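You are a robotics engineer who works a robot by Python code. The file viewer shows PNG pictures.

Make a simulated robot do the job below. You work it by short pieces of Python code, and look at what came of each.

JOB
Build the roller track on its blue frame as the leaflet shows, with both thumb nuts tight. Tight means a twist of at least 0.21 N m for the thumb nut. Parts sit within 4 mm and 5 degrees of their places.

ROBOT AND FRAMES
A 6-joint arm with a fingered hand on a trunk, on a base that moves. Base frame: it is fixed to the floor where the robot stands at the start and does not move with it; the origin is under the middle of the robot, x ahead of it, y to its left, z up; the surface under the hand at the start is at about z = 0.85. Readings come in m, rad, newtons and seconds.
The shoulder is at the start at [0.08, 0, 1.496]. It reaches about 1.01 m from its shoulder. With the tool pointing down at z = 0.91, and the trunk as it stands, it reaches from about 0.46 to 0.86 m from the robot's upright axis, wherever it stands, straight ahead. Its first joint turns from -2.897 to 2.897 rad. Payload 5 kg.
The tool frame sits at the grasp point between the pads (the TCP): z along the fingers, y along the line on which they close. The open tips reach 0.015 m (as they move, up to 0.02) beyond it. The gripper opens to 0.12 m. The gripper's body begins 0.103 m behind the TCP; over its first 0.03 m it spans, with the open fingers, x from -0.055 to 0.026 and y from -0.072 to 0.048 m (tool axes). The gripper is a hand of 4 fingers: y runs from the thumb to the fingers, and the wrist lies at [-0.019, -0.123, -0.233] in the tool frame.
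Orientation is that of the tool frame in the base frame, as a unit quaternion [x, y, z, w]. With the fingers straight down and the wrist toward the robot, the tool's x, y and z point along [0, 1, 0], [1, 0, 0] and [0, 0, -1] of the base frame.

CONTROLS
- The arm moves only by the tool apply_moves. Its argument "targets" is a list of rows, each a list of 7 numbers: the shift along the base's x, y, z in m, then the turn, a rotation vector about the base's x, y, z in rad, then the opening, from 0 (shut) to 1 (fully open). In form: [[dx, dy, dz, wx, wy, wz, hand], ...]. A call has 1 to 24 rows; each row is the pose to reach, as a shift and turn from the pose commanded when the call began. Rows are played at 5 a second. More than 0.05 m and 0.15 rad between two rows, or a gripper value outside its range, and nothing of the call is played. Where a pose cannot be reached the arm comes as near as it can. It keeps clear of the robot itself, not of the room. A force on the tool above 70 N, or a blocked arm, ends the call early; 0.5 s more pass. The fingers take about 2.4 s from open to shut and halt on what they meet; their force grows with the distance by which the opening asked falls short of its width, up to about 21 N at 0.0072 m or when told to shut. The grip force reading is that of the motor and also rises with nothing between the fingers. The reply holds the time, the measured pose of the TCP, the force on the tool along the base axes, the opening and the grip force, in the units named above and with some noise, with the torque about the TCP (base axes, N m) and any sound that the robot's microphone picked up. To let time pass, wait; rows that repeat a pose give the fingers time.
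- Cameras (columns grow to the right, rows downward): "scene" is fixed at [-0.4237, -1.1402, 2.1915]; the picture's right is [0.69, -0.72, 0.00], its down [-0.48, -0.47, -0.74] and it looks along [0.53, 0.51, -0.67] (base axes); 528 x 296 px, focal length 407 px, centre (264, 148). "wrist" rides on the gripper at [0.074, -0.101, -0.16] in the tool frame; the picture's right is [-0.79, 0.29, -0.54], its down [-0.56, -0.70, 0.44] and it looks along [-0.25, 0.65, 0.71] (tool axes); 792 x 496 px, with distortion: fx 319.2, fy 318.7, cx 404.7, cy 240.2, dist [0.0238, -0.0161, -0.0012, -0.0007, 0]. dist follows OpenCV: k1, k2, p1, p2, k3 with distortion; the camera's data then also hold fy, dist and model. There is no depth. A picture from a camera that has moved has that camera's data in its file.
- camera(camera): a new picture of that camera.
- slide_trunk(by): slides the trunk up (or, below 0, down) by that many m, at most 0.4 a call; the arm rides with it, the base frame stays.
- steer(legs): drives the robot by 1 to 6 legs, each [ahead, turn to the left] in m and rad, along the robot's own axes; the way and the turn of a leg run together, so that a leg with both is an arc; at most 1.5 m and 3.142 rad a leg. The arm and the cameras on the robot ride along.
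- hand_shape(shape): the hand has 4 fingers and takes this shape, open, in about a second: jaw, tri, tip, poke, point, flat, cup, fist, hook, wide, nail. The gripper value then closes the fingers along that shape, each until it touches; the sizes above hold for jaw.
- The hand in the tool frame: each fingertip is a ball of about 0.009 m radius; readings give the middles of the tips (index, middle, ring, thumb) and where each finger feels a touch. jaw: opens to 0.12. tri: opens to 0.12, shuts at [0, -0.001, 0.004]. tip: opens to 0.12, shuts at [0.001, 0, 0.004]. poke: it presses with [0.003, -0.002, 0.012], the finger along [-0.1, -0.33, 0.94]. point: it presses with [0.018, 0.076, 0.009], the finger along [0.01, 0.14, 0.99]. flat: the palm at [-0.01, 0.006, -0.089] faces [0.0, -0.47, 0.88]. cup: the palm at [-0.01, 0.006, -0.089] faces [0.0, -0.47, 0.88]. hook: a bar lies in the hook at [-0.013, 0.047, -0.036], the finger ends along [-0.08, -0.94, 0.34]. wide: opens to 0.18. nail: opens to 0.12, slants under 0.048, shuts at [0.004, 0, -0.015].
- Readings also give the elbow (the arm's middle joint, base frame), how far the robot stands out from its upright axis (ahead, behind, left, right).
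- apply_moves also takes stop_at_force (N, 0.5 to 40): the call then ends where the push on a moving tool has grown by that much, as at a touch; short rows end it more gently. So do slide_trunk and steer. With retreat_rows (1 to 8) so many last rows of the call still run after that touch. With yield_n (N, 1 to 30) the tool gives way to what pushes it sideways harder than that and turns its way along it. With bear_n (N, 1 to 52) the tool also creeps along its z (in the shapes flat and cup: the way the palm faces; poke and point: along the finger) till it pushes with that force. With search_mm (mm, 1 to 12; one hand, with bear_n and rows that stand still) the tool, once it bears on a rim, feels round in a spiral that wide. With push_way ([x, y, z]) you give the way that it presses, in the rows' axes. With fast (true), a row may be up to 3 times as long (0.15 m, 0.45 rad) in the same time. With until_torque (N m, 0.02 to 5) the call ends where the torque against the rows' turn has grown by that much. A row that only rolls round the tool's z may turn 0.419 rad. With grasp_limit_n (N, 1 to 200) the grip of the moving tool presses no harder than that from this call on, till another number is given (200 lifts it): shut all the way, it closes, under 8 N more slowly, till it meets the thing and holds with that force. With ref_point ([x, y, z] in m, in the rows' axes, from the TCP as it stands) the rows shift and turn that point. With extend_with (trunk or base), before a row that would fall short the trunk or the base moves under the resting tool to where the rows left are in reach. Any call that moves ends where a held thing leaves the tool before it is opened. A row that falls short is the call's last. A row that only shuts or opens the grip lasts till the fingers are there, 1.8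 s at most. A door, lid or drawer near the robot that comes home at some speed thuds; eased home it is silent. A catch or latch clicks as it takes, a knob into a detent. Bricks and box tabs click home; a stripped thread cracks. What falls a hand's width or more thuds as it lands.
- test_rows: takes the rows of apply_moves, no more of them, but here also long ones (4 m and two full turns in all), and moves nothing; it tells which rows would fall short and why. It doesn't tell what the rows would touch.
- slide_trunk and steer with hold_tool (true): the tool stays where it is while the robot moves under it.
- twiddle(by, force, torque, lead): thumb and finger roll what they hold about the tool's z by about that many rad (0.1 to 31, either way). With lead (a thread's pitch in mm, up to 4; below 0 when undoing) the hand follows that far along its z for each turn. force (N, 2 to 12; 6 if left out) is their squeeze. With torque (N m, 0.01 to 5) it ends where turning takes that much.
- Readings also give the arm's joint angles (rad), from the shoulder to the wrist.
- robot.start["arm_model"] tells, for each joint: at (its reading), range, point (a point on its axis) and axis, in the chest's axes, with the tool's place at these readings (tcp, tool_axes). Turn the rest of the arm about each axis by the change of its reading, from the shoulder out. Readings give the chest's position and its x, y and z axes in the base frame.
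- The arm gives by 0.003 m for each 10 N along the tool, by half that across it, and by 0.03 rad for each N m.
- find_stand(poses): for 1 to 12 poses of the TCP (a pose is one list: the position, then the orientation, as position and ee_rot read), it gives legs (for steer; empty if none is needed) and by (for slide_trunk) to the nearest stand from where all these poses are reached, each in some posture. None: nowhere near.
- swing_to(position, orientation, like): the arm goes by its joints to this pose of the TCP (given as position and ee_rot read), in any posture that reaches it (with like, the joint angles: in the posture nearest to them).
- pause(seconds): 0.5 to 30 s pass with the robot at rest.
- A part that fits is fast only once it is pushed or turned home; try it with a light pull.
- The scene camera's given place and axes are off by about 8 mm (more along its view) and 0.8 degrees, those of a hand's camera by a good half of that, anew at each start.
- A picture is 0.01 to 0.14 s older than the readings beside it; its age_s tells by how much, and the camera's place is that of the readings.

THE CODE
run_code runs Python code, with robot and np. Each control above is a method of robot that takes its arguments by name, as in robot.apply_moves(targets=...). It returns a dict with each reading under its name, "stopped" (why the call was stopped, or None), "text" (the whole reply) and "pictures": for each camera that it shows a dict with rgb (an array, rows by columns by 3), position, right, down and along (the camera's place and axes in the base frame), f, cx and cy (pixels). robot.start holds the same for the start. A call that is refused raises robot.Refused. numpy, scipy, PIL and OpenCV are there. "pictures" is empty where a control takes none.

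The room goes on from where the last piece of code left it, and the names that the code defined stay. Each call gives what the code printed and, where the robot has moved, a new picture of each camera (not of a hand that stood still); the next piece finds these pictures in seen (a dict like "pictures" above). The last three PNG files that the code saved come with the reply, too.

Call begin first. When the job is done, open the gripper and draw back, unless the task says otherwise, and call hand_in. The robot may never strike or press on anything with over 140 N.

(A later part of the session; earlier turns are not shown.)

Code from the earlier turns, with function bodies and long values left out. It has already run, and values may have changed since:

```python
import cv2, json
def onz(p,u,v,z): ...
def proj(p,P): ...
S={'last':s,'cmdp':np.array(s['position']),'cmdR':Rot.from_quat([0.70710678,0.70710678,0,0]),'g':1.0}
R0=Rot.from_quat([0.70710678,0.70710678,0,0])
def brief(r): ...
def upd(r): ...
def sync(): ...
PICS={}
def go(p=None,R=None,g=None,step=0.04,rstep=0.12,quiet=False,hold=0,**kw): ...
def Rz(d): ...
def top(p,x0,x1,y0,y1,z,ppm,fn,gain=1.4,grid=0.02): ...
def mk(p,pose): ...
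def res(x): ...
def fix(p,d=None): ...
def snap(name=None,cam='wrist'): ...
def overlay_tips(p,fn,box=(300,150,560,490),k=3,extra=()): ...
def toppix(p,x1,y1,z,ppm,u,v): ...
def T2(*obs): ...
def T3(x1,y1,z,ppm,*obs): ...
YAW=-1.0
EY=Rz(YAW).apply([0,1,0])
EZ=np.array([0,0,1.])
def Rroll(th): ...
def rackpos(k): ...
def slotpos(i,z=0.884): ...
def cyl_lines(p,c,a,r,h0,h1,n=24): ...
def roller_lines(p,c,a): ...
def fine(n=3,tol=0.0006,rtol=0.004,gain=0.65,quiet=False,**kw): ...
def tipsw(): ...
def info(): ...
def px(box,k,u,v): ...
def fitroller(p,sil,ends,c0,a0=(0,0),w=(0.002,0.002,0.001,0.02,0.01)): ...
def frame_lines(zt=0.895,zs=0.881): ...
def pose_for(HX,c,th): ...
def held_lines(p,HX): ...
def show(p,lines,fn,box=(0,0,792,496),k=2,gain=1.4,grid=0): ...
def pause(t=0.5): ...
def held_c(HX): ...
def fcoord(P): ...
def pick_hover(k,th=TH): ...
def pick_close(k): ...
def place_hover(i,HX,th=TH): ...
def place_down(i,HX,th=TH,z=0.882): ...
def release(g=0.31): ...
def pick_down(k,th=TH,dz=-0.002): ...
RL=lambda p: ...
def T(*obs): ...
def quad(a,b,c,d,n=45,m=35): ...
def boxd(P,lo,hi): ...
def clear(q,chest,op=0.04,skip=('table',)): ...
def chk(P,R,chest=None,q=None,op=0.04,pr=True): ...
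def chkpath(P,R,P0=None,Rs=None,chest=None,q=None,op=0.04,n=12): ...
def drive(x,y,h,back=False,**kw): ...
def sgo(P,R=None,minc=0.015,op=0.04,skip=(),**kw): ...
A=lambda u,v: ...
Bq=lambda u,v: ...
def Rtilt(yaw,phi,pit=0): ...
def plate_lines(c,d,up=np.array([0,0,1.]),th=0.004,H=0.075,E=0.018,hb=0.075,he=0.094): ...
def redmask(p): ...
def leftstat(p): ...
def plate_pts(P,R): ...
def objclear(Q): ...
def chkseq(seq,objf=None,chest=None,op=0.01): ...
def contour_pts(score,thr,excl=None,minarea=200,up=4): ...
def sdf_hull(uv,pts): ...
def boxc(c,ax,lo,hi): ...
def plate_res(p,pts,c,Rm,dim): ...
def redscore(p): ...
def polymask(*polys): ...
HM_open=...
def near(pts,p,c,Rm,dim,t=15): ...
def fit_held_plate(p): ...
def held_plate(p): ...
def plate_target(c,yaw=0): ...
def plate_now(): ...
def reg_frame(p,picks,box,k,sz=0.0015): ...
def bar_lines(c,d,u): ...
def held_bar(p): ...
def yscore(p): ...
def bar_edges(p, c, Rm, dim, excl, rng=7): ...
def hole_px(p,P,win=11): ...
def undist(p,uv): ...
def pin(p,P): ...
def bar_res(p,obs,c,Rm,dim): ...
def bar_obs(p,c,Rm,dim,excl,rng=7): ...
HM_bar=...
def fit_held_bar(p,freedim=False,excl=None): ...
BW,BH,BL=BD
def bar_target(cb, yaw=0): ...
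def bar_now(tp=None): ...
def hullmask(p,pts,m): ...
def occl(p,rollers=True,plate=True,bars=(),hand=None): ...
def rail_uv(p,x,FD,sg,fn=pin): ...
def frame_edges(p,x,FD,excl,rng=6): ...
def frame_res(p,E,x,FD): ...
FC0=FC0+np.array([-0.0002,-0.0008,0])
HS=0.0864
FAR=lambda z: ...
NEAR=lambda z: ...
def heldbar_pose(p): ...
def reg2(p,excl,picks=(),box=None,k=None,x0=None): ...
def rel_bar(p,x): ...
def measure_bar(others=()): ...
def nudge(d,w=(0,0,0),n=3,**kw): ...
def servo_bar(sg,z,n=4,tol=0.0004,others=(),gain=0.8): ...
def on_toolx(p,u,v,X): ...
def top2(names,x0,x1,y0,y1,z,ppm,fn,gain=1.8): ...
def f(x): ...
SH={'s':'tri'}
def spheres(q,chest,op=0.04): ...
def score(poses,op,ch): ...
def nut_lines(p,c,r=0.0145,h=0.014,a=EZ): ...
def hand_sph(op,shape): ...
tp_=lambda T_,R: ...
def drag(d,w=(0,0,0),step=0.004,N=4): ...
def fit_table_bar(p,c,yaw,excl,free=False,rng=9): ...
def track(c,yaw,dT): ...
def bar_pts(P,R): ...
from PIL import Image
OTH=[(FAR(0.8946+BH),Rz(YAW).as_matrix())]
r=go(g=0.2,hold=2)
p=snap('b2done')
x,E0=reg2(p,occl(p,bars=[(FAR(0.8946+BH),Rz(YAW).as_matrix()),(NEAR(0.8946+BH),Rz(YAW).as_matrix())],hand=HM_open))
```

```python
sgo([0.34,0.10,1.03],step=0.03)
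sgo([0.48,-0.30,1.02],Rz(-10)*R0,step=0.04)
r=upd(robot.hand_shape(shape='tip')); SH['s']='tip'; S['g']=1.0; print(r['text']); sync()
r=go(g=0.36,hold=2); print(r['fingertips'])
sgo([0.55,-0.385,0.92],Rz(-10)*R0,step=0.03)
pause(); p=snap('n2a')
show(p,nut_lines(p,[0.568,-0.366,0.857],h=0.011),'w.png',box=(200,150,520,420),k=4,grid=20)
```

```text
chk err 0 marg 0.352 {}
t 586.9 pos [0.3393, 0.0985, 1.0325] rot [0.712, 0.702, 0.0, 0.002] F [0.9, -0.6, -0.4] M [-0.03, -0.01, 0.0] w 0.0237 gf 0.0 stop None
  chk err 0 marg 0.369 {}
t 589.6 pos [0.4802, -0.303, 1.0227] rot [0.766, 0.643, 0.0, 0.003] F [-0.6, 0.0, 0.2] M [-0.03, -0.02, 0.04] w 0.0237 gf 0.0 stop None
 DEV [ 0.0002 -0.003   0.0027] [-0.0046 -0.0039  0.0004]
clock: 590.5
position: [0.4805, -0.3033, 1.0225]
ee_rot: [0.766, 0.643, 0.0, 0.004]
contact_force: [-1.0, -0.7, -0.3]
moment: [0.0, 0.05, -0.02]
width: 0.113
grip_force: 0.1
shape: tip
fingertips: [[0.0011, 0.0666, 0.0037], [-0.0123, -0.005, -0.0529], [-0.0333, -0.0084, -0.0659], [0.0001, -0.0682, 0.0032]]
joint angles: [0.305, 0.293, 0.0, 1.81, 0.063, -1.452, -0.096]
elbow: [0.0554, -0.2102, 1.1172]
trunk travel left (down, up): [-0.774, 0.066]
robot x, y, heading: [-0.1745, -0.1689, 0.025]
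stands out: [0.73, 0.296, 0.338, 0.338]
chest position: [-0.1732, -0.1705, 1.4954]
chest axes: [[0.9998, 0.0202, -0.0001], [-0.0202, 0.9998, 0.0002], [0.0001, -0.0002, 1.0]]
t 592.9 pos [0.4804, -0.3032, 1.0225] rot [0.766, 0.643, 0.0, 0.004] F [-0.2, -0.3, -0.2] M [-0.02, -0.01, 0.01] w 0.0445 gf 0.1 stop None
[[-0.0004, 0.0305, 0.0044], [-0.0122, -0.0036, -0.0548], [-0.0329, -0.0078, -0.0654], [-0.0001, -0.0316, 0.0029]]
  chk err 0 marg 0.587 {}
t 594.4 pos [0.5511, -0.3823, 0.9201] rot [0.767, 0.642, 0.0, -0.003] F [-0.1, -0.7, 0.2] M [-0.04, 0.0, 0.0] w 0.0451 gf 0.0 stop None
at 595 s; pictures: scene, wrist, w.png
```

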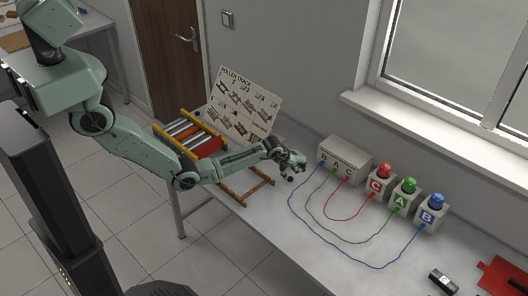

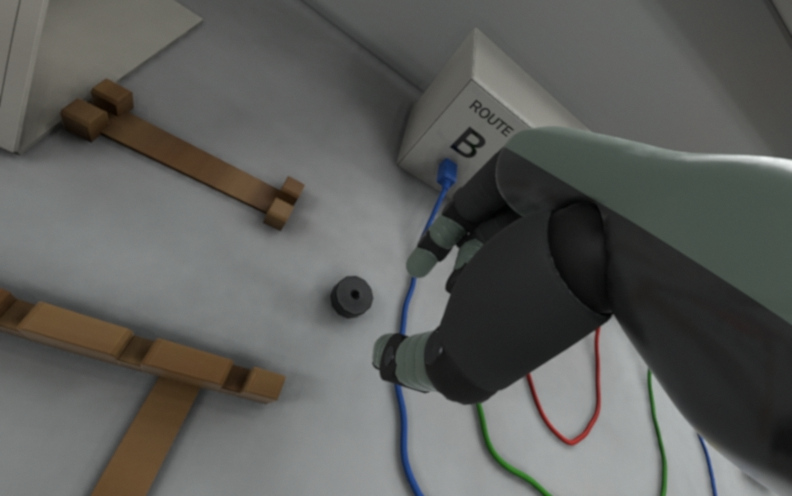

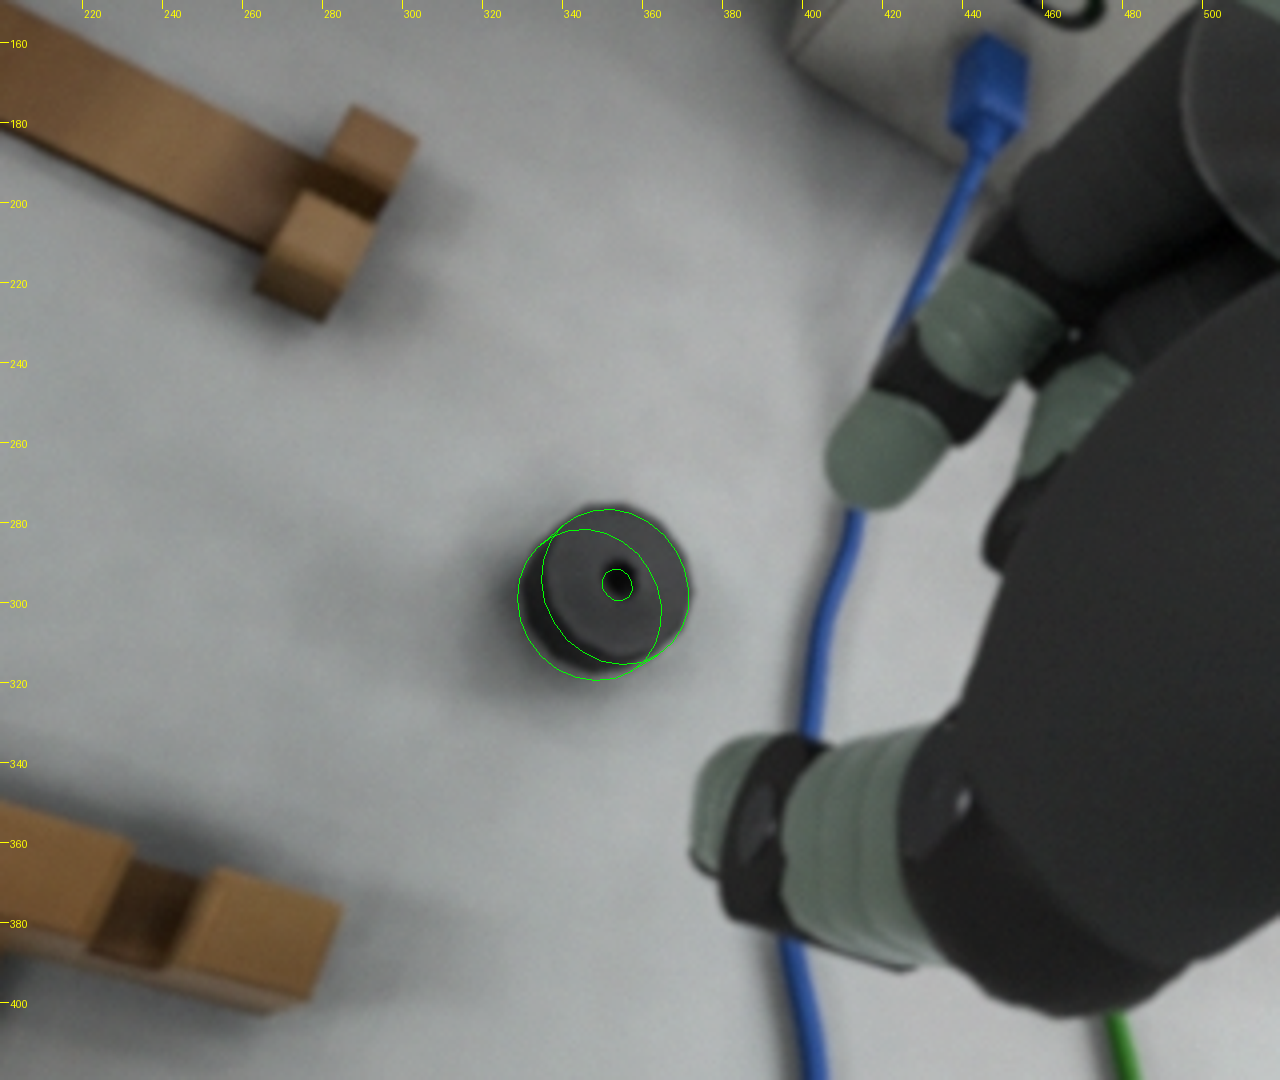

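```python
def darkspot(p,uv0,rad=6):
    g=cv2.GaussianBlur(p['rgb'].astype('f4').mean(2),(0,0),0.8)
    u0,v0=map(lambda a:int(round(a)),uv0); W=g[v0-rad:v0+rad+1,u0-rad:u0+rad+1]
    j,i=np.unravel_index(np.argmin(W),W.shape); u0+=i-rad; v0+=j-rad
    for it in range(2):
        W=g[v0-rad:v0+rad+1,u0-rad:u0+rad+1]; yy,xx=np.mgrid[-rad:rad+1,-rad:rad+1]; rr=np.hypot(xx,yy)
        bg=np.median(W[(rr>rad-1.2)&(rr<=rad+.3)]); th=(bg+W.min())/2; w=np.clip((th-W)/(bg-W.min())*4+0.5,0,1)*(rr<=rad)
        u=u0+(w*xx).sum()/w.sum(); v=v0+(w*yy).sum()/w.sum(); u0,v0=int(round(u)),int(round(v))
    return u,v
obs=[]
def look(name,c):
    pause(); p=snap(name); uv=darkspot(p,proj(p,np.array([c]))[0],7); obs.append((name,*uv)); print(name,uv,onz(p,*uv,0.868)); return p
cN=[0.569,-0.366,0.868]
uv=darkspot(PICS['n2a'],(354,294),7); obs.append(('n2a',*uv)); print(uv,onz(PICS['n2a'],*uv,0.868))
sgo([0.62,-0.43,0.92],Rz(-20)*R0,step=0.03); pb=look('n2b',cN)
sgo([0.50,-0.42,0.90],Rz(-10)*R0,step=0.03); pc=look('n2c',cN)
print(T(*obs))
cN=T(*obs)[0]
ims=[top(PICS[n],cN[0]-0.03,cN[0]+0.03,cN[1]-0.03,cN[1]+0.03,cN[2],7000,None,gain=2.2,grid=0.01) for n in ('n2a','n2b','n2c')]
W=Image.new('RGB',(1260,420)); [W.paste(im,(420*i,0)) for i,im in enumerate(ims)]; W.save('w.png')
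```

```text
(np.float64(354.581848233229), np.float64(294.2706444523401)) [ 0.5693 -0.3662  0.868 ]
  chk err 0 marg 0.721 {'box': (0.046, 'fing')}
t 596.0 pos [0.6199, -0.4251, 0.9152] rot [0.82, 0.572, -0.002, -0.004] F [-0.3, 0.0, -1.0] M [-0.01, 0.01, 0.0] w 0.0454 gf 0.1 stop None
 DEV [-0.0001  0.0049 -0.0048] [ 0.0043  0.0079 -0.0036]
n2b (np.float64(261.56757505312794), np.float64(401.31012604624317)) [ 0.5678 -0.3648  0.868 ]
  chk err 0 marg 0.789 {'table': (0.047, 'fing')}
t 597.9 pos [0.4985, -0.4163, 0.8988] rot [0.769, 0.639, 0.0, -0.001] F [-0.4, 0.3, -0.3] M [-0.03, 0.0, 0.02] w 0.0454 gf 0.1 stop None
 DEV [-0.0015  0.0037 -0.0012] [ 0.0015  0.0013 -0.0096]
n2c (np.float64(341.6668536673609), np.float64(206.2973555212881)) [ 0.5669 -0.3664  0.868 ]
(array([ 0.5682, -0.3659,  0.8675]), [0.0012, 0.0011, 0.001])
at 598 s; pictures: scene, wrist, w.png
```

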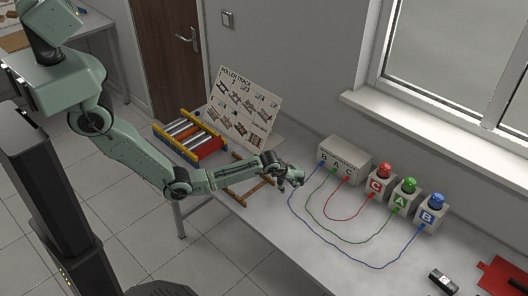

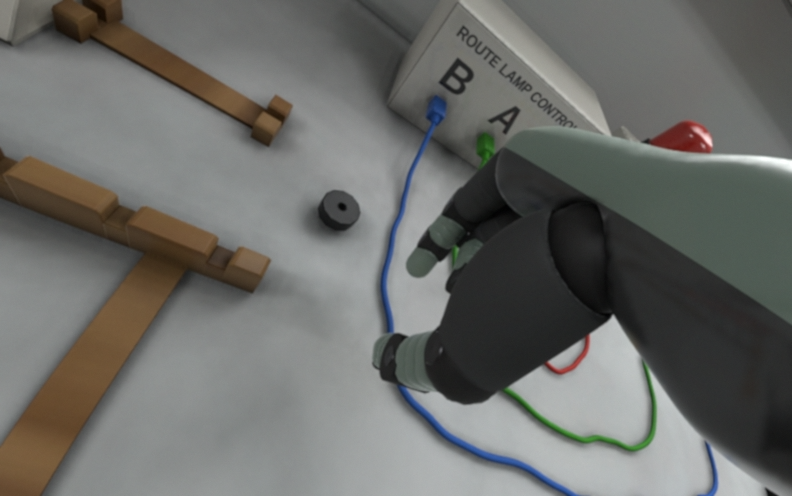

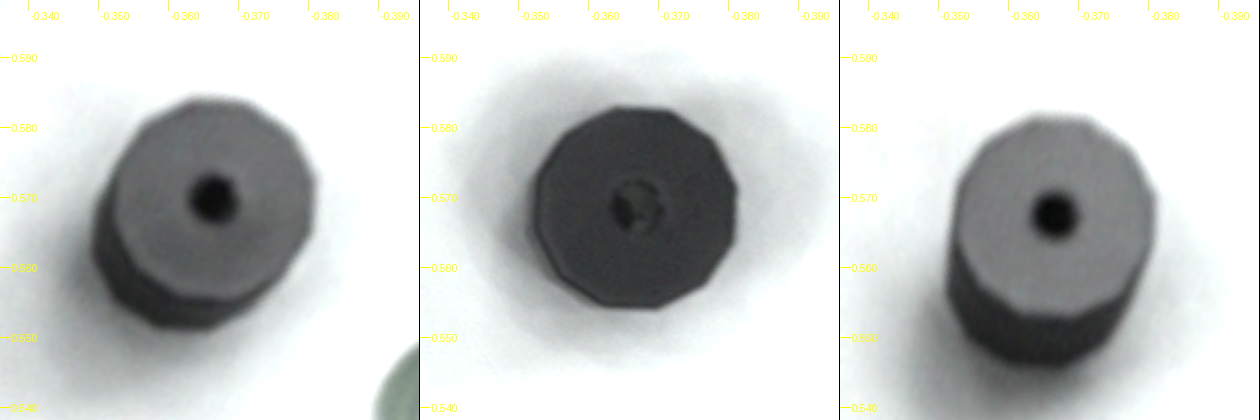

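```python
RN=Rz(-2)*R0; cN=np.array([0.5685,-0.3663,0.8677])
go([0.50,-0.41,0.915],step=0.02)
sgo([cN[0]+0.0005,cN[1],0.895],RN,step=0.02); fine(2)
def nut_in_tool(name,c,z=0.8677):
    pause(); p=snap(name); uv=darkspot(p,proj(p,np.array([c]))[0],7); w=onz(p,*uv,z); t,Rt=p['tp']; print(name,np.round(uv,1),w,'tool',Rt.inv().apply(w-t)); return p,w
p,w=nut_in_tool('n2d',cN)
go([w[0]+0.0005,w[1],0.8668],step=0.006,stop_at_force=2.5); fine(2,stop_at_force=2.5)
p,w=nut_in_tool('n2e',w); print(S['last']['fingertips'])
show(p,nut_lines(p,w-[0,0,0.011],h=0.011),'w.png',box=(320,200,520,400),k=5,grid=20,gain=1.8)
```

```text
t 599.1 pos [0.5006, -0.4044, 0.9118] rot [0.768, 0.64, -0.001, -0.003] F [-0.2, -0.7, 0.0] M [0.01, 0.01, -0.02] w 0.0454 gf 0.1 stop None
 DEV [ 0.0006  0.0056 -0.0032] [ 0.0033  0.0054 -0.0068]
  chk err 0.0001 marg 0.898 {'table': (0.042, 'fing')}
t 600.6 pos [0.5694, -0.3634, 0.892] rot [0.72, 0.694, -0.002, 0.0] F [-0.5, 0.2, 0.4] M [0.0, 0.01, 0.02] w 0.0454 gf 0.1 stop None
 DEV [ 0.0004  0.0029 -0.003 ] [-0.0028  0.0029 -0.0019]
fine [ 0.5676 -0.3663  0.8972] err [-0.0014  0.      0.0022] [ 0.0042 -0.0043 -0.0019]
n2d [385.5 315.7] [ 0.5686 -0.3664  0.8677] tool [ 0.0003 -0.0011  0.0278]
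t 604.0 pos [0.5685, -0.3674, 0.8673] rot [0.72, 0.694, -0.002, -0.001] F [0.1, 0.3, -0.9] M [0.0, -0.02, 0.0] w 0.0454 gf 0.1 stop None
fine [ 0.5685 -0.367   0.8665] err [-0.0006 -0.0006 -0.0003] [-0.0013  0.0043 -0.0019]
n2e [408.8 302.5] [ 0.5676 -0.3672  0.8677] tool [ 0.0011 -0.0017 -0.0011]
[[-0.0004, 0.0305, 0.0044], [-0.0122, -0.0036, -0.0548], [-0.0329, -0.0078, -0.0654], [-0.0001, -0.0316, 0.0029]]
at 606 s; pictures: scene, wrist, w.png
```

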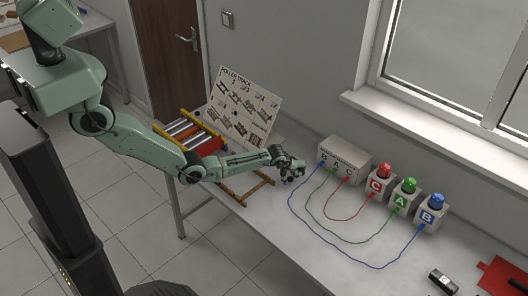

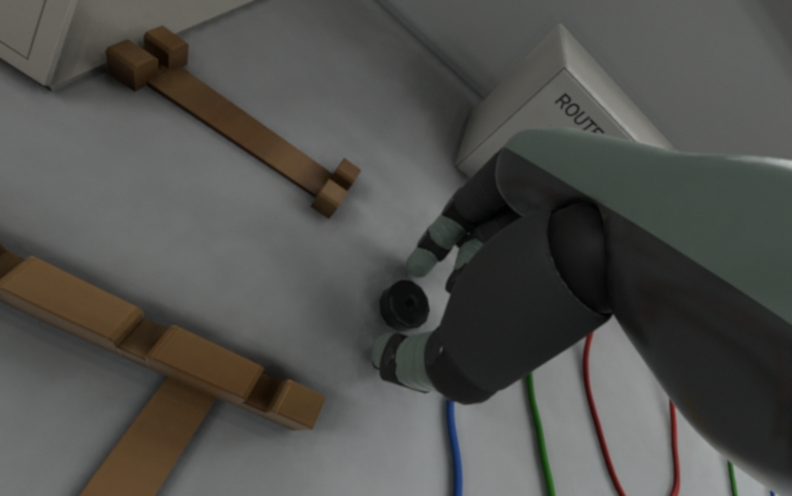

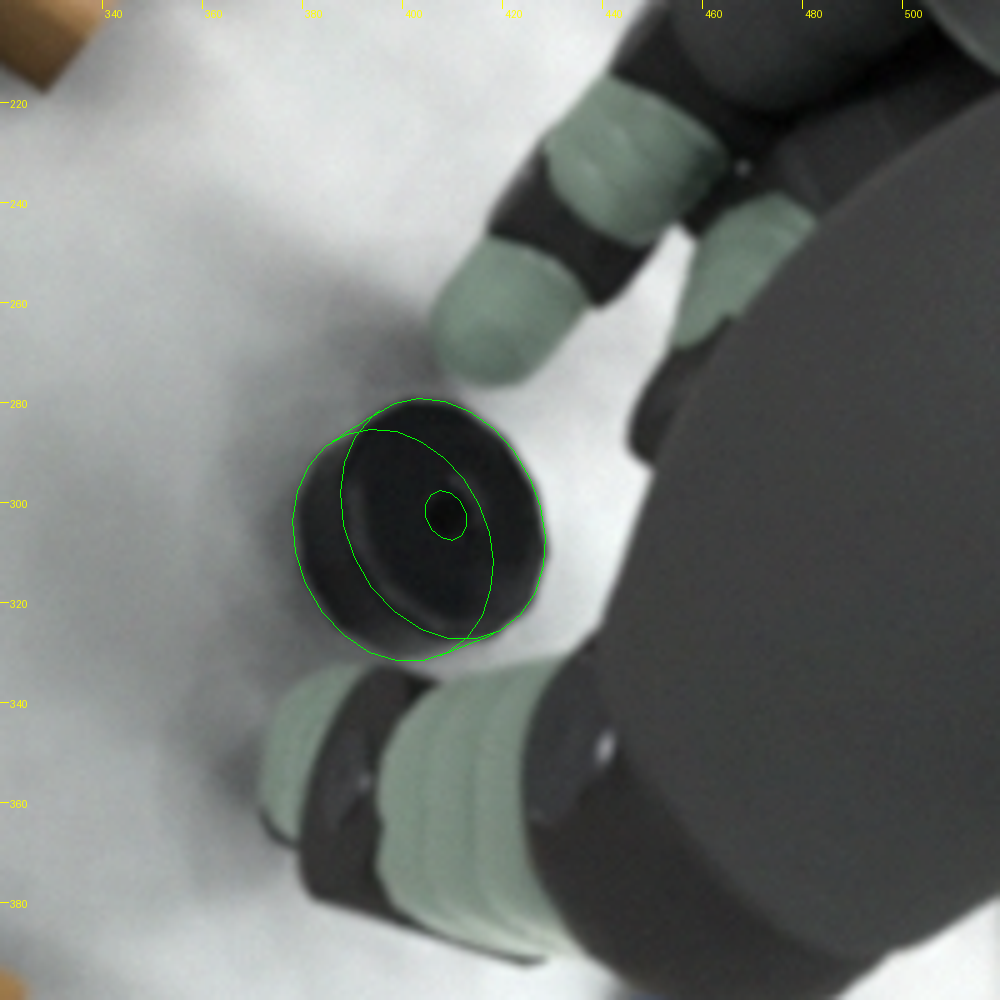

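```python
nudge([-0.0006,0.001,0.0],stop_at_force=2.5)
p,w=nut_in_tool('n2f',w)
r=go(g=0.0,hold=3,grasp_limit_n=7); r=pause(); print(r['fingertips'],r['mean force'])
p,w=nut_in_tool('n2g',w)
r=go(g=0.0,hold=1,grasp_limit_n=10)
sync(); r=go(S['cmdp']+[0,0,0.03],step=0.008); r=pause(); print(r['fingertips'],r['touch'],r['mean force'])
p=snap('n2h'); t,Rt=p['tp']
NH=dict(c=PICS['n2g']['tp'][1].inv().apply(w-PICS['n2g']['tp'][0]),u=PICS['n2g']['tp'][1].inv().apply(EZ)); print(NH)
def held_nut(p):
    t,Rt=p['tp']; u=Rt.apply(NH['u']); c=t+Rt.apply(NH['c']); return nut_lines(p,c-u*0.011,h=0.011,a=u)
a=show(p,held_nut(p),None,box=(350,240,470,360),k=6,grid=20,gain=2.5); b=show(p,[],None,box=(350,240,470,360),k=6,grid=20,gain=2.5)
W=Image.new('RGB',(1440,720)); W.paste(a,(0,0)); W.paste(b,(720,0)); W.save('w.png')
```

```text
n2f [410.7 301.6] [ 0.5676 -0.367   0.8677] tool [ 0.0001 -0.0004 -0.0011]
t 609.9 pos [0.5684, -0.3653, 0.8681] rot [0.72, 0.694, -0.002, -0.001] F [-0.3, 0.5, 0.5] M [0.01, -0.04, 0.01] w 0.0274 gf 7.1 stop None
  > touch: [[0.0021, 0.0146, 0.0039], -, -, [-0.0019, -0.013, 0.0031]]
[[0.0009, 0.022, 0.004], [-0.0115, -0.0029, -0.069], [-0.0332, -0.0057, -0.0769], [-0.0005, -0.0206, 0.0034]] [0.25, -0.16, -0.01]
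n2g [411.5 300.3] [ 0.5688 -0.3673  0.8677] tool [-0.0001  0.0007 -0.0011]
t 611.5 pos [0.5684, -0.3654, 0.8681] rot [0.72, 0.694, -0.002, -0.001] F [1.1, -0.5, 0.3] M [0.0, -0.04, 0.01] w 0.0257 gf 10.2 stop None
  > touch: [[0.0023, 0.0151, 0.0035], -, -, [0.0001, -0.0129, 0.0037]]
t 612.8 pos [0.5672, -0.3653, 0.8949] rot [0.72, 0.694, -0.002, -0.001] F [0.5, -0.3, 0.7] M [-0.03, -0.01, -0.01] w 0.0256 gf 10.0 stop None
  > touch: [[0.002, 0.0144, 0.0036], -, -, [-0.0001, -0.0127, 0.0032]]
 DEV [-0.0012  0.0001 -0.0032] [0. 0. 0.]
[[0.0008, 0.0225, 0.0056], [-0.0115, -0.0029, -0.069], [-0.0332, -0.0047, -0.0774], [0.0016, -0.02, 0.0031]] [[0.002, 0.0151, 0.0038], None, None, [0.0004, -0.013, 0.003]] [0.4, 0.19, 0.1]
{'c': array([-0.0001,  0.0007, -0.0011]), 'u': array([-0.0035, -0.0031, -1.    ])}
at 613 s; pictures: scene, wrist, w.png
```

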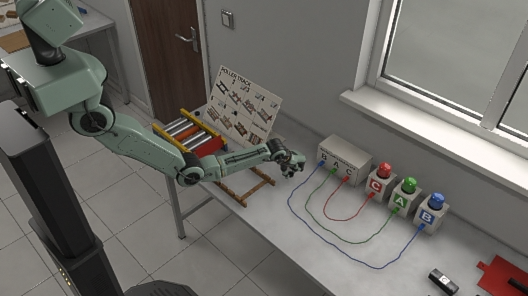

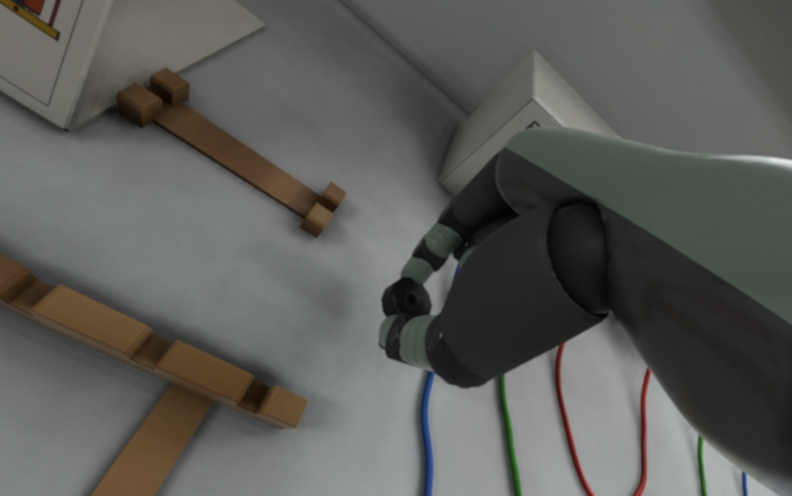

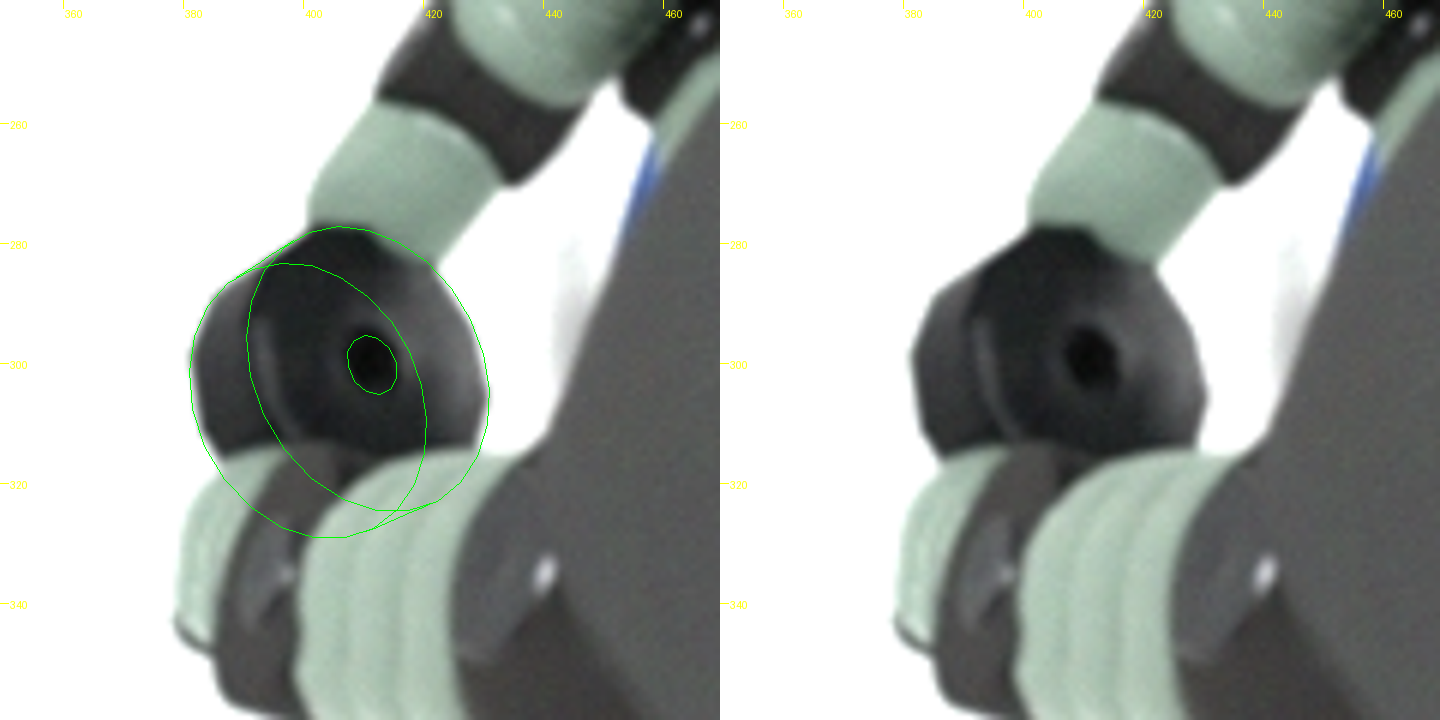

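```python
NH=dict(c=np.array([0.0006,0.0012,-0.0008]),u=np.array([0,0,-1.]))
NHT=0.018
RS=Rz(YAW)*R0
def nut_target(pb,R): return pb+EZ*NHT-R.apply(NH['c'])
sgo([0.54,-0.33,1.0],step=0.03)
sgo([0.36,0.10,1.005],RS,step=0.035)
sgo(nut_target(NEAR(0.955),RS),RS,step=0.015,skip=('frame',)); fine(2)
BARS=[(FAR(0.8946+BH),Rz(YAW).as_matrix()),(NEAR(0.8946+BH),Rz(YAW).as_matrix())]
HM_nut=(HM_open|HM_bar).copy(); cv2.circle(HM_nut,(406,302),32,1,-1)
def meas_nut(name='nm',sg=-1):
    pause(); p=snap(name); x,E0=reg2(p,occl(p,bars=BARS,hand=HM_nut)); t,Rt=p['tp']
    cb=t+Rt.apply(NH['c']-NH['u']*NHT); Rr=Rz(YAW+np.degrees(x[3])); o=Rr.inv().apply(cb-FC0-x[:3]); print('nut bottom rel stud',o-[sg*HS,0,0],'axis',Rt.apply(NH['u'])); return p,x,o-[sg*HS,0,0]
def stud_lines(p,x,sg):
    c=FC0+x[:3]+Rz(YAW+np.degrees(x[3])).apply([sg*HS,0,0]); return cyl_lines(p,c,EZ,0.003,0.9186,0.928,12)
p,x,o=meas_nut()
show(p,held_nut(p)+stud_lines(p,x,-1)+bar_lines(NEAR(0.8946+BH)+x[:3],EY,EZ),'w.png',box=(220,160,520,400),k=4,gain=1.6,grid=20)
```

```text
chk err 0 marg 0.677 {}
t 614.6 pos [0.5432, -0.3304, 0.999] rot [0.72, 0.694, -0.003, 0.0] F [1.0, -0.1, -0.4] M [-0.03, 0.02, -0.01] w 0.0256 gf 9.4 stop None
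  > touch: [[0.0023, 0.0145, 0.0042], -, -, [0.0004, -0.0133, 0.0021]]
 DEV [ 0.0032 -0.0004 -0.001 ] [-0.0028  0.0001  0.    ]
  chk err 0 marg 0.439 {'stop': (0.034, 'ttip')}
t 618.0 pos [0.3573, 0.1012, 1.0036] rot [0.713, 0.701, -0.002, 0.002] F [0.5, 0.2, 0.1] M [0.03, -0.02, 0.0] w 0.0256 gf 9.8 stop None
  > touch: [[0.0018, 0.016, 0.0038], -, -, [0.0003, -0.0138, 0.0023]]
 DEV [-0.0027  0.0012 -0.0014] [-0.0057  0.      0.0005]
  chk err 0 marg 0.444 {}
t 619.5 pos [0.332, 0.1581, 0.969] rot [0.713, 0.701, -0.002, 0.001] F [0.7, 0.4, -0.1] M [-0.01, -0.07, -0.01] w 0.0256 gf 9.6 stop None
  > touch: [[0.0018, 0.0165, 0.0037], -, -, [-0.0003, -0.0135, 0.0036]]
 DEV [-0.0013  0.0007 -0.0032] [-0.0042  0.0015  0.0005]
fine [0.3342 0.1578 0.972 ] err [ 0.0009  0.0004 -0.0002] [ 0.0042 -0.0043  0.0019]
frame [-0.0003  0.0005  0.     -0.0036] sd [0.0001 0.0002 0.0003 0.0008] {-1: 101, 1: 23} rms 0.21
nut bottom rel stud [ 0.0011 -0.0015  0.9556] axis [-0.005 -0.004  1.   ]
at 621 s; pictures: scene, wrist, w.png
```

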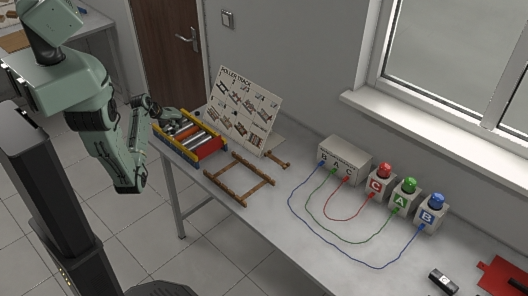

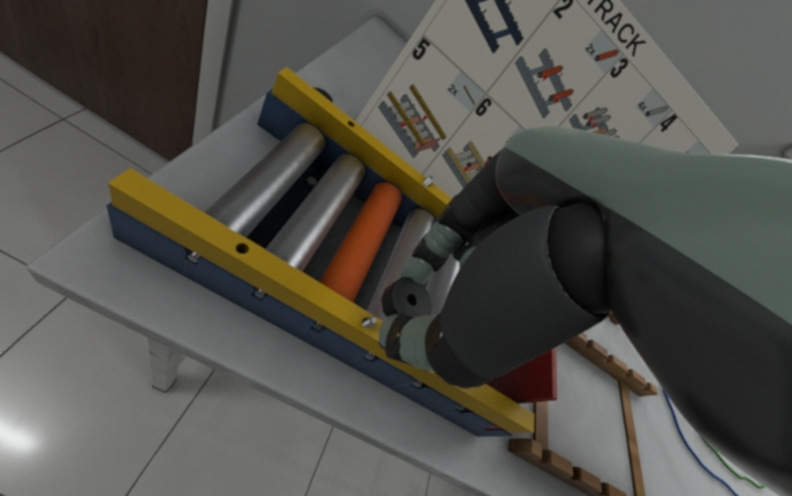

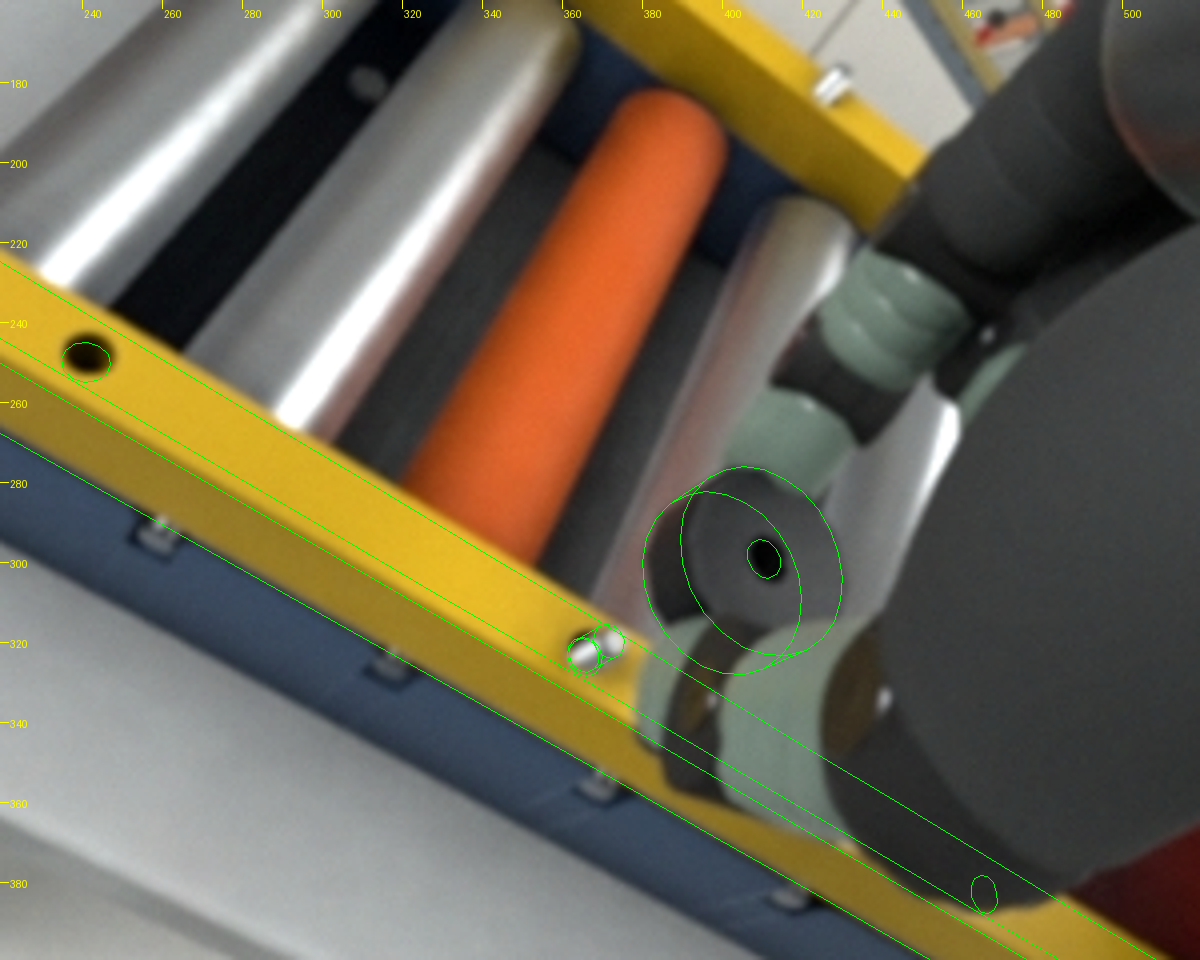

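```python
NH['c']=np.array([0.0003,0.0012,-0.0008])
def servo_nut(sg,z,n=4,tol=0.0004,gain=0.75):
    for i in range(n+1):
        p,x,o=meas_nut('nm',sg); e=np.array([0,0,z])-o
        if (np.linalg.norm(e[:2])<tol and abs(e[2])<0.0015) or i==n: break
        ax=p['tp'][1].apply(NH['u']); w=np.cross(ax,EZ)*0.6
        nudge(Rz(YAW).apply(e)*[gain,gain,0.95],w,stop_at_force=2.5)
    return p,x,o
p,x,o=servo_nut(-1,0.933)
show(p,held_nut(p)+stud_lines(p,x,-1)+bar_lines(NEAR(0.8946+BH)+x[:3],EY,EZ),'w.png',box=(220,160,520,400),k=4,gain=1.6,grid=20)
```

```text
frame [-0.0003  0.0004  0.0001 -0.0036] sd [0.0001 0.0002 0.0003 0.0008] {-1: 100, 1: 23} rms 0.24
nut bottom rel stud [ 0.0012 -0.0018  0.9555] axis [-0.005 -0.004  1.   ]
frame [ 0.      0.001   0.0007 -0.0025] sd [0.0001 0.0002 0.0003 0.0008] {-1: 88, 1: 23} rms 0.36
nut bottom rel stud [-0.0002 -0.0006  0.9337] axis [0.0007 0.0024 1.    ]
frame [-0.0001  0.0011  0.0007 -0.0025] sd [0.0001 0.0002 0.0003 0.0009] {-1: 82, 1: 23} rms 0.34
nut bottom rel stud [-0.0002 -0.0006  0.9337] axis [0.0008 0.0024 1.    ]
frame [-0.0009  0.0002 -0.0002 -0.0016] sd [0.0001 0.0002 0.0004 0.001 ] {-1: 80, 1: 22} rms 0.34
nut bottom rel stud [ 0.0012 -0.0003  0.9328] axis [0.0011 0.0046 1.    ]
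frame [ 0.0011  0.0003  0.0007 -0.0012] sd [0.0001 0.0002 0.0004 0.0008] {-1: 86, 1: 22} rms 0.33
nut bottom rel stud [-0.0002 -0.0002  0.9333] axis [0.0002 0.0037 1.    ]
at 628 s; pictures: scene, wrist, w.png
```

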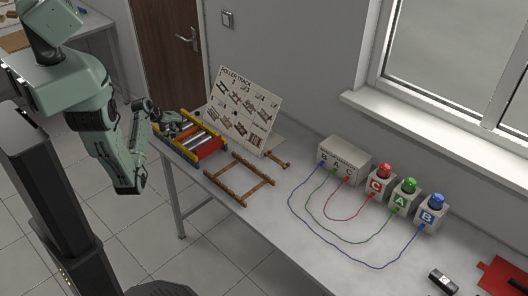

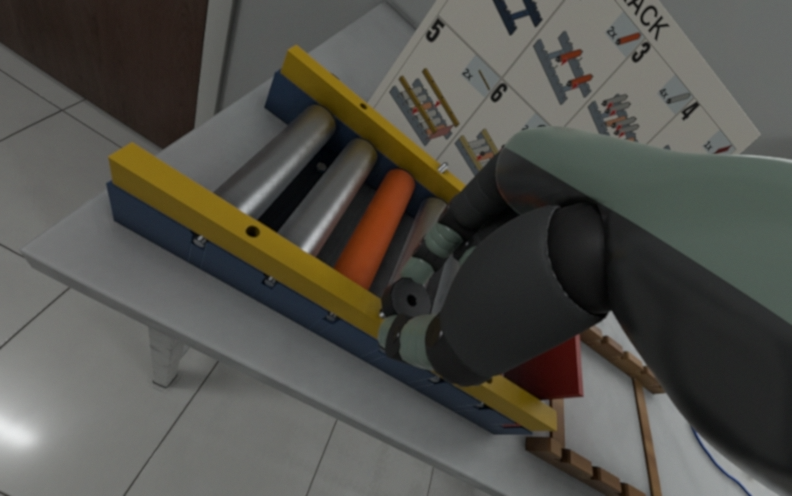

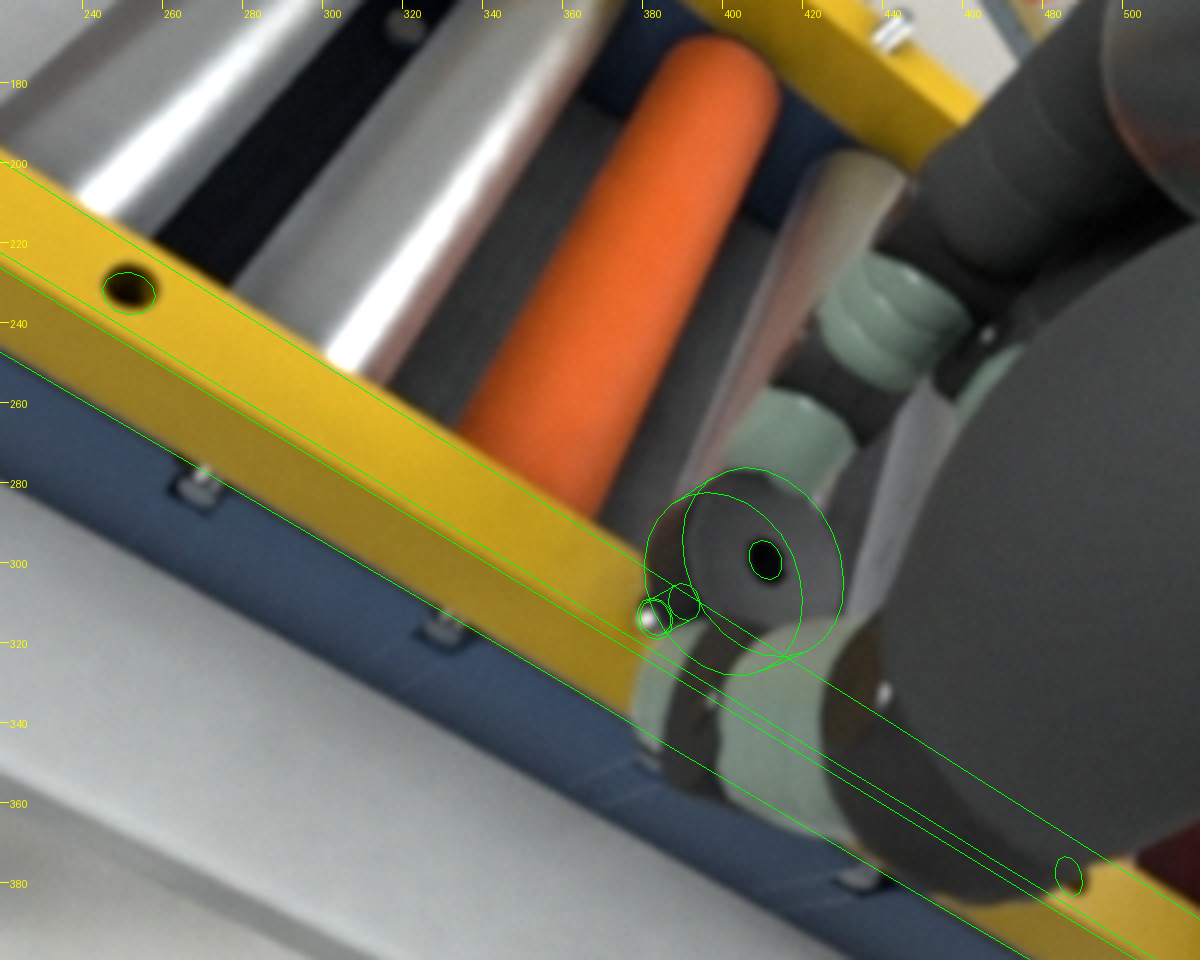

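```python
sync()
r=go(S['cmdp']-[0,0,0.014],step=0.001,stop_at_force=2.5)
r=pause(); brief(r); print(r['mean force'],r['touch'])
p,x,o=meas_nut('nm',-1)
show(p,held_nut(p)+stud_lines(p,x,-1),'w.png',box=(320,220,500,380),k=6,gain=1.8,grid=20)
```

```text
STOP stopped in row 14: the force on the tool changed by as much as was asked; the commanded pose now lies on the row's line, as far along as the tool got []
t 631.2 pos [0.3319, 0.1596, 0.9404] rot [0.713, 0.701, 0.001, -0.002] F [1.2, -0.4, 0.8] M [-0.01, 0.0, -0.02] w 0.0237 gf 9.9 stop stopped in row 14: the force on the tool changed by as much as was asked; the commanded pose now lies on the row's line, as far along as the tool got
  > touch: [[0.0022, 0.0153, 0.0049], -, -, [-0.0015, -0.0133, 0.0034]]
t 631.7 pos [0.3317, 0.1597, 0.9405] rot [0.713, 0.701, 0.001, -0.002] F [0.7, -1.4, 0.9] M [-0.03, -0.03, -0.05] w 0.0237 gf 9.9 stop None
[1.1, -1.45, 1.18] [[0.002, 0.0156, 0.0049], None, None, [-0.0007, -0.0125, 0.0037]]
frame [-0.0002  0.0008  0.     -0.0016] sd [0.0001 0.0002 0.0004 0.0009] {-1: 79, 1: 22} rms 0.37
nut bottom rel stud [-0.0007  0.0007  0.9231] axis [ 0.0015 -0.0037  1.    ]
at 632 s; pictures: scene, wrist, w.png
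```

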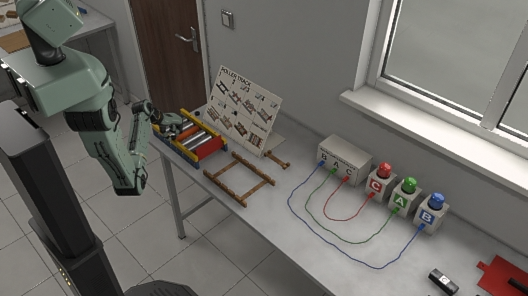

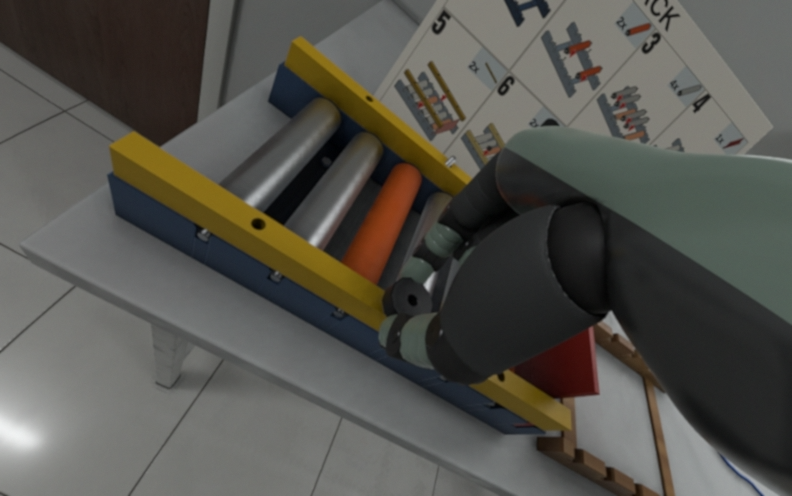

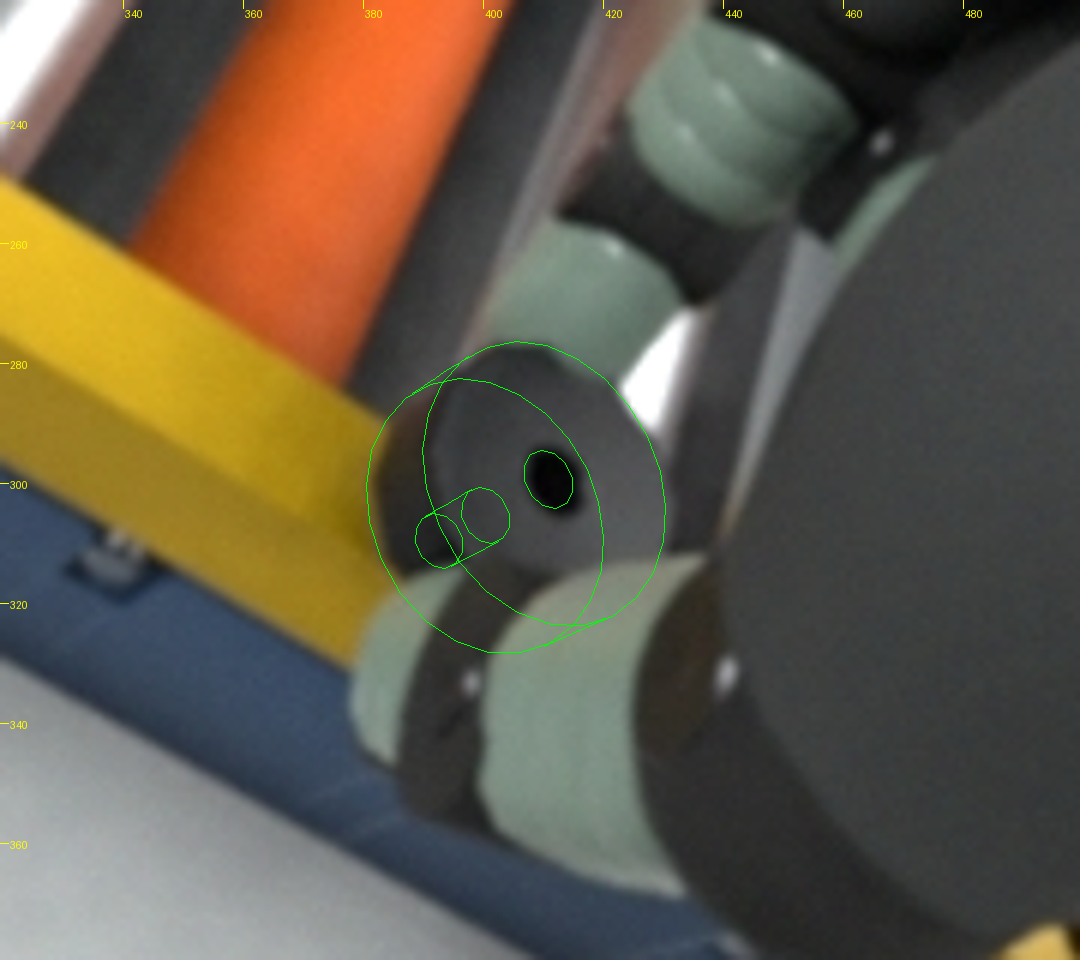

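```python
nudge([0.0006,-0.0008,0.0])
r=pause(); print(r['position'],r['mean force'])
r=upd(robot.apply_moves(targets=[[0,0,0,0,0,0,0.0]]*5,bear_n=3)); sync(); print(r['text'])
p,x,o=meas_nut('nm0',-1); print(darkspot(p,(412,300),7))
r=upd(robot.twiddle(by=6.28,force=6,torque=0.12,lead=1.0)); sync(); print(r['text'])
p,x,o=meas_nut('nm1',-1); print(darkspot(p,(412,300),7))
show(p,held_nut(p)+stud_lines(p,x,-1),'w.png',box=(320,220,500,380),k=6,gain=1.8,grid=20)
```

```text
[0.333, 0.1588, 0.9405] [1.26, 0.7, 0.43]
clock: 634.6
position: [0.3332, 0.1589, 0.9401]
ee_rot: [0.712, 0.702, 0.002, -0.002]
contact_force: [0.8, 0.6, 1.8]
mean force: [0.09, 0.17, 2.59]
moment: [0.01, -0.02, 0.03]
width: 0.024
grip_force: 9.7
shape: tip
fingertips: [[0.0009, 0.0214, 0.0051], [-0.0115, -0.0029, -0.069], [-0.0332, -0.0047, -0.0774], [0.0007, -0.0207, 0.0027]]
touch: [[0.0025, 0.0149, 0.0053], -, -, [0.001, -0.0127, 0.0024]]
joint angles: [-0.775, 0.15, 0.0, 1.756, -0.45, -1.438, 0.764]
elbow: [-0.0236, -0.0994, 1.0998]
joints allow a turn about the tool's z of: [1.047, -2.793]
trunk travel left (down, up): [-0.774, 0.066]
robot x, y, heading: [-0.1745, -0.1689, 0.025]
stands out: [0.567, 0.296, 0.414, 0.338]
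chest position: [-0.1745, -0.1703, 1.4947]
chest axes: [[0.9998, 0.0201, 0.0002], [-0.0201, 0.9998, 0.0001], [-0.0002, -0.0001, 1.0]]
frame [-0.0009  0.0001 -0.0005 -0.0027] sd [0.0001 0.0002 0.0004 0.0009] {-1: 80, 1: 22} rms 0.36
nut bottom rel stud [-0.0004 -0.      0.9226] axis [ 0.0011 -0.0052  1.    ]
(np.float64(411.22392592354566), np.float64(299.3862672216282))
clock: 653.7
position: [0.3331, 0.1595, 0.9387]
ee_rot: [0.713, 0.701, 0.001, -0.002]
contact_force: [-0.3, 0.5, 1.5]
moment: [0.02, 0.02, -0.02]
width: 0.0287
grip_force: 0.0
shape: tip
fingertips: [[0.0086, 0.0247, 0.005], [-0.0115, -0.0025, -0.0591], [-0.0335, -0.0064, -0.07], [-0.0056, -0.0234, 0.0038]]
joint angles: [-0.775, 0.148, 0.0, 1.754, -0.45, -1.435, 0.766]
elbow: [-0.0253, -0.0972, 1.0985]
trunk travel left (down, up): [-0.774, 0.066]
robot x, y, heading: [-0.1745, -0.1689, 0.025]
stands out: [0.569, 0.296, 0.413, 0.338]
chest position: [-0.1741, -0.1701, 1.4947]
chest axes: [[0.9998, 0.0203, 0.0], [-0.0203, 0.9998, -0.0001], [0.0, 0.0001, 1.0]]
fingers rolled: 6.266
strokes: 9
frame [-0.      0.0001  0.0005 -0.0031] sd [0.0001 0.0002 0.0003 0.0008] {-1: 83, 1: 22} rms 0.29
nut bottom rel stud [-0.0005 -0.0005  0.9206] axis [-0.0003 -0.0049  1.    ]
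(np.float64(410.9628931571224), np.float64(298.68574190858374))
at 654 s; pictures: scene, wrist, w.png
```

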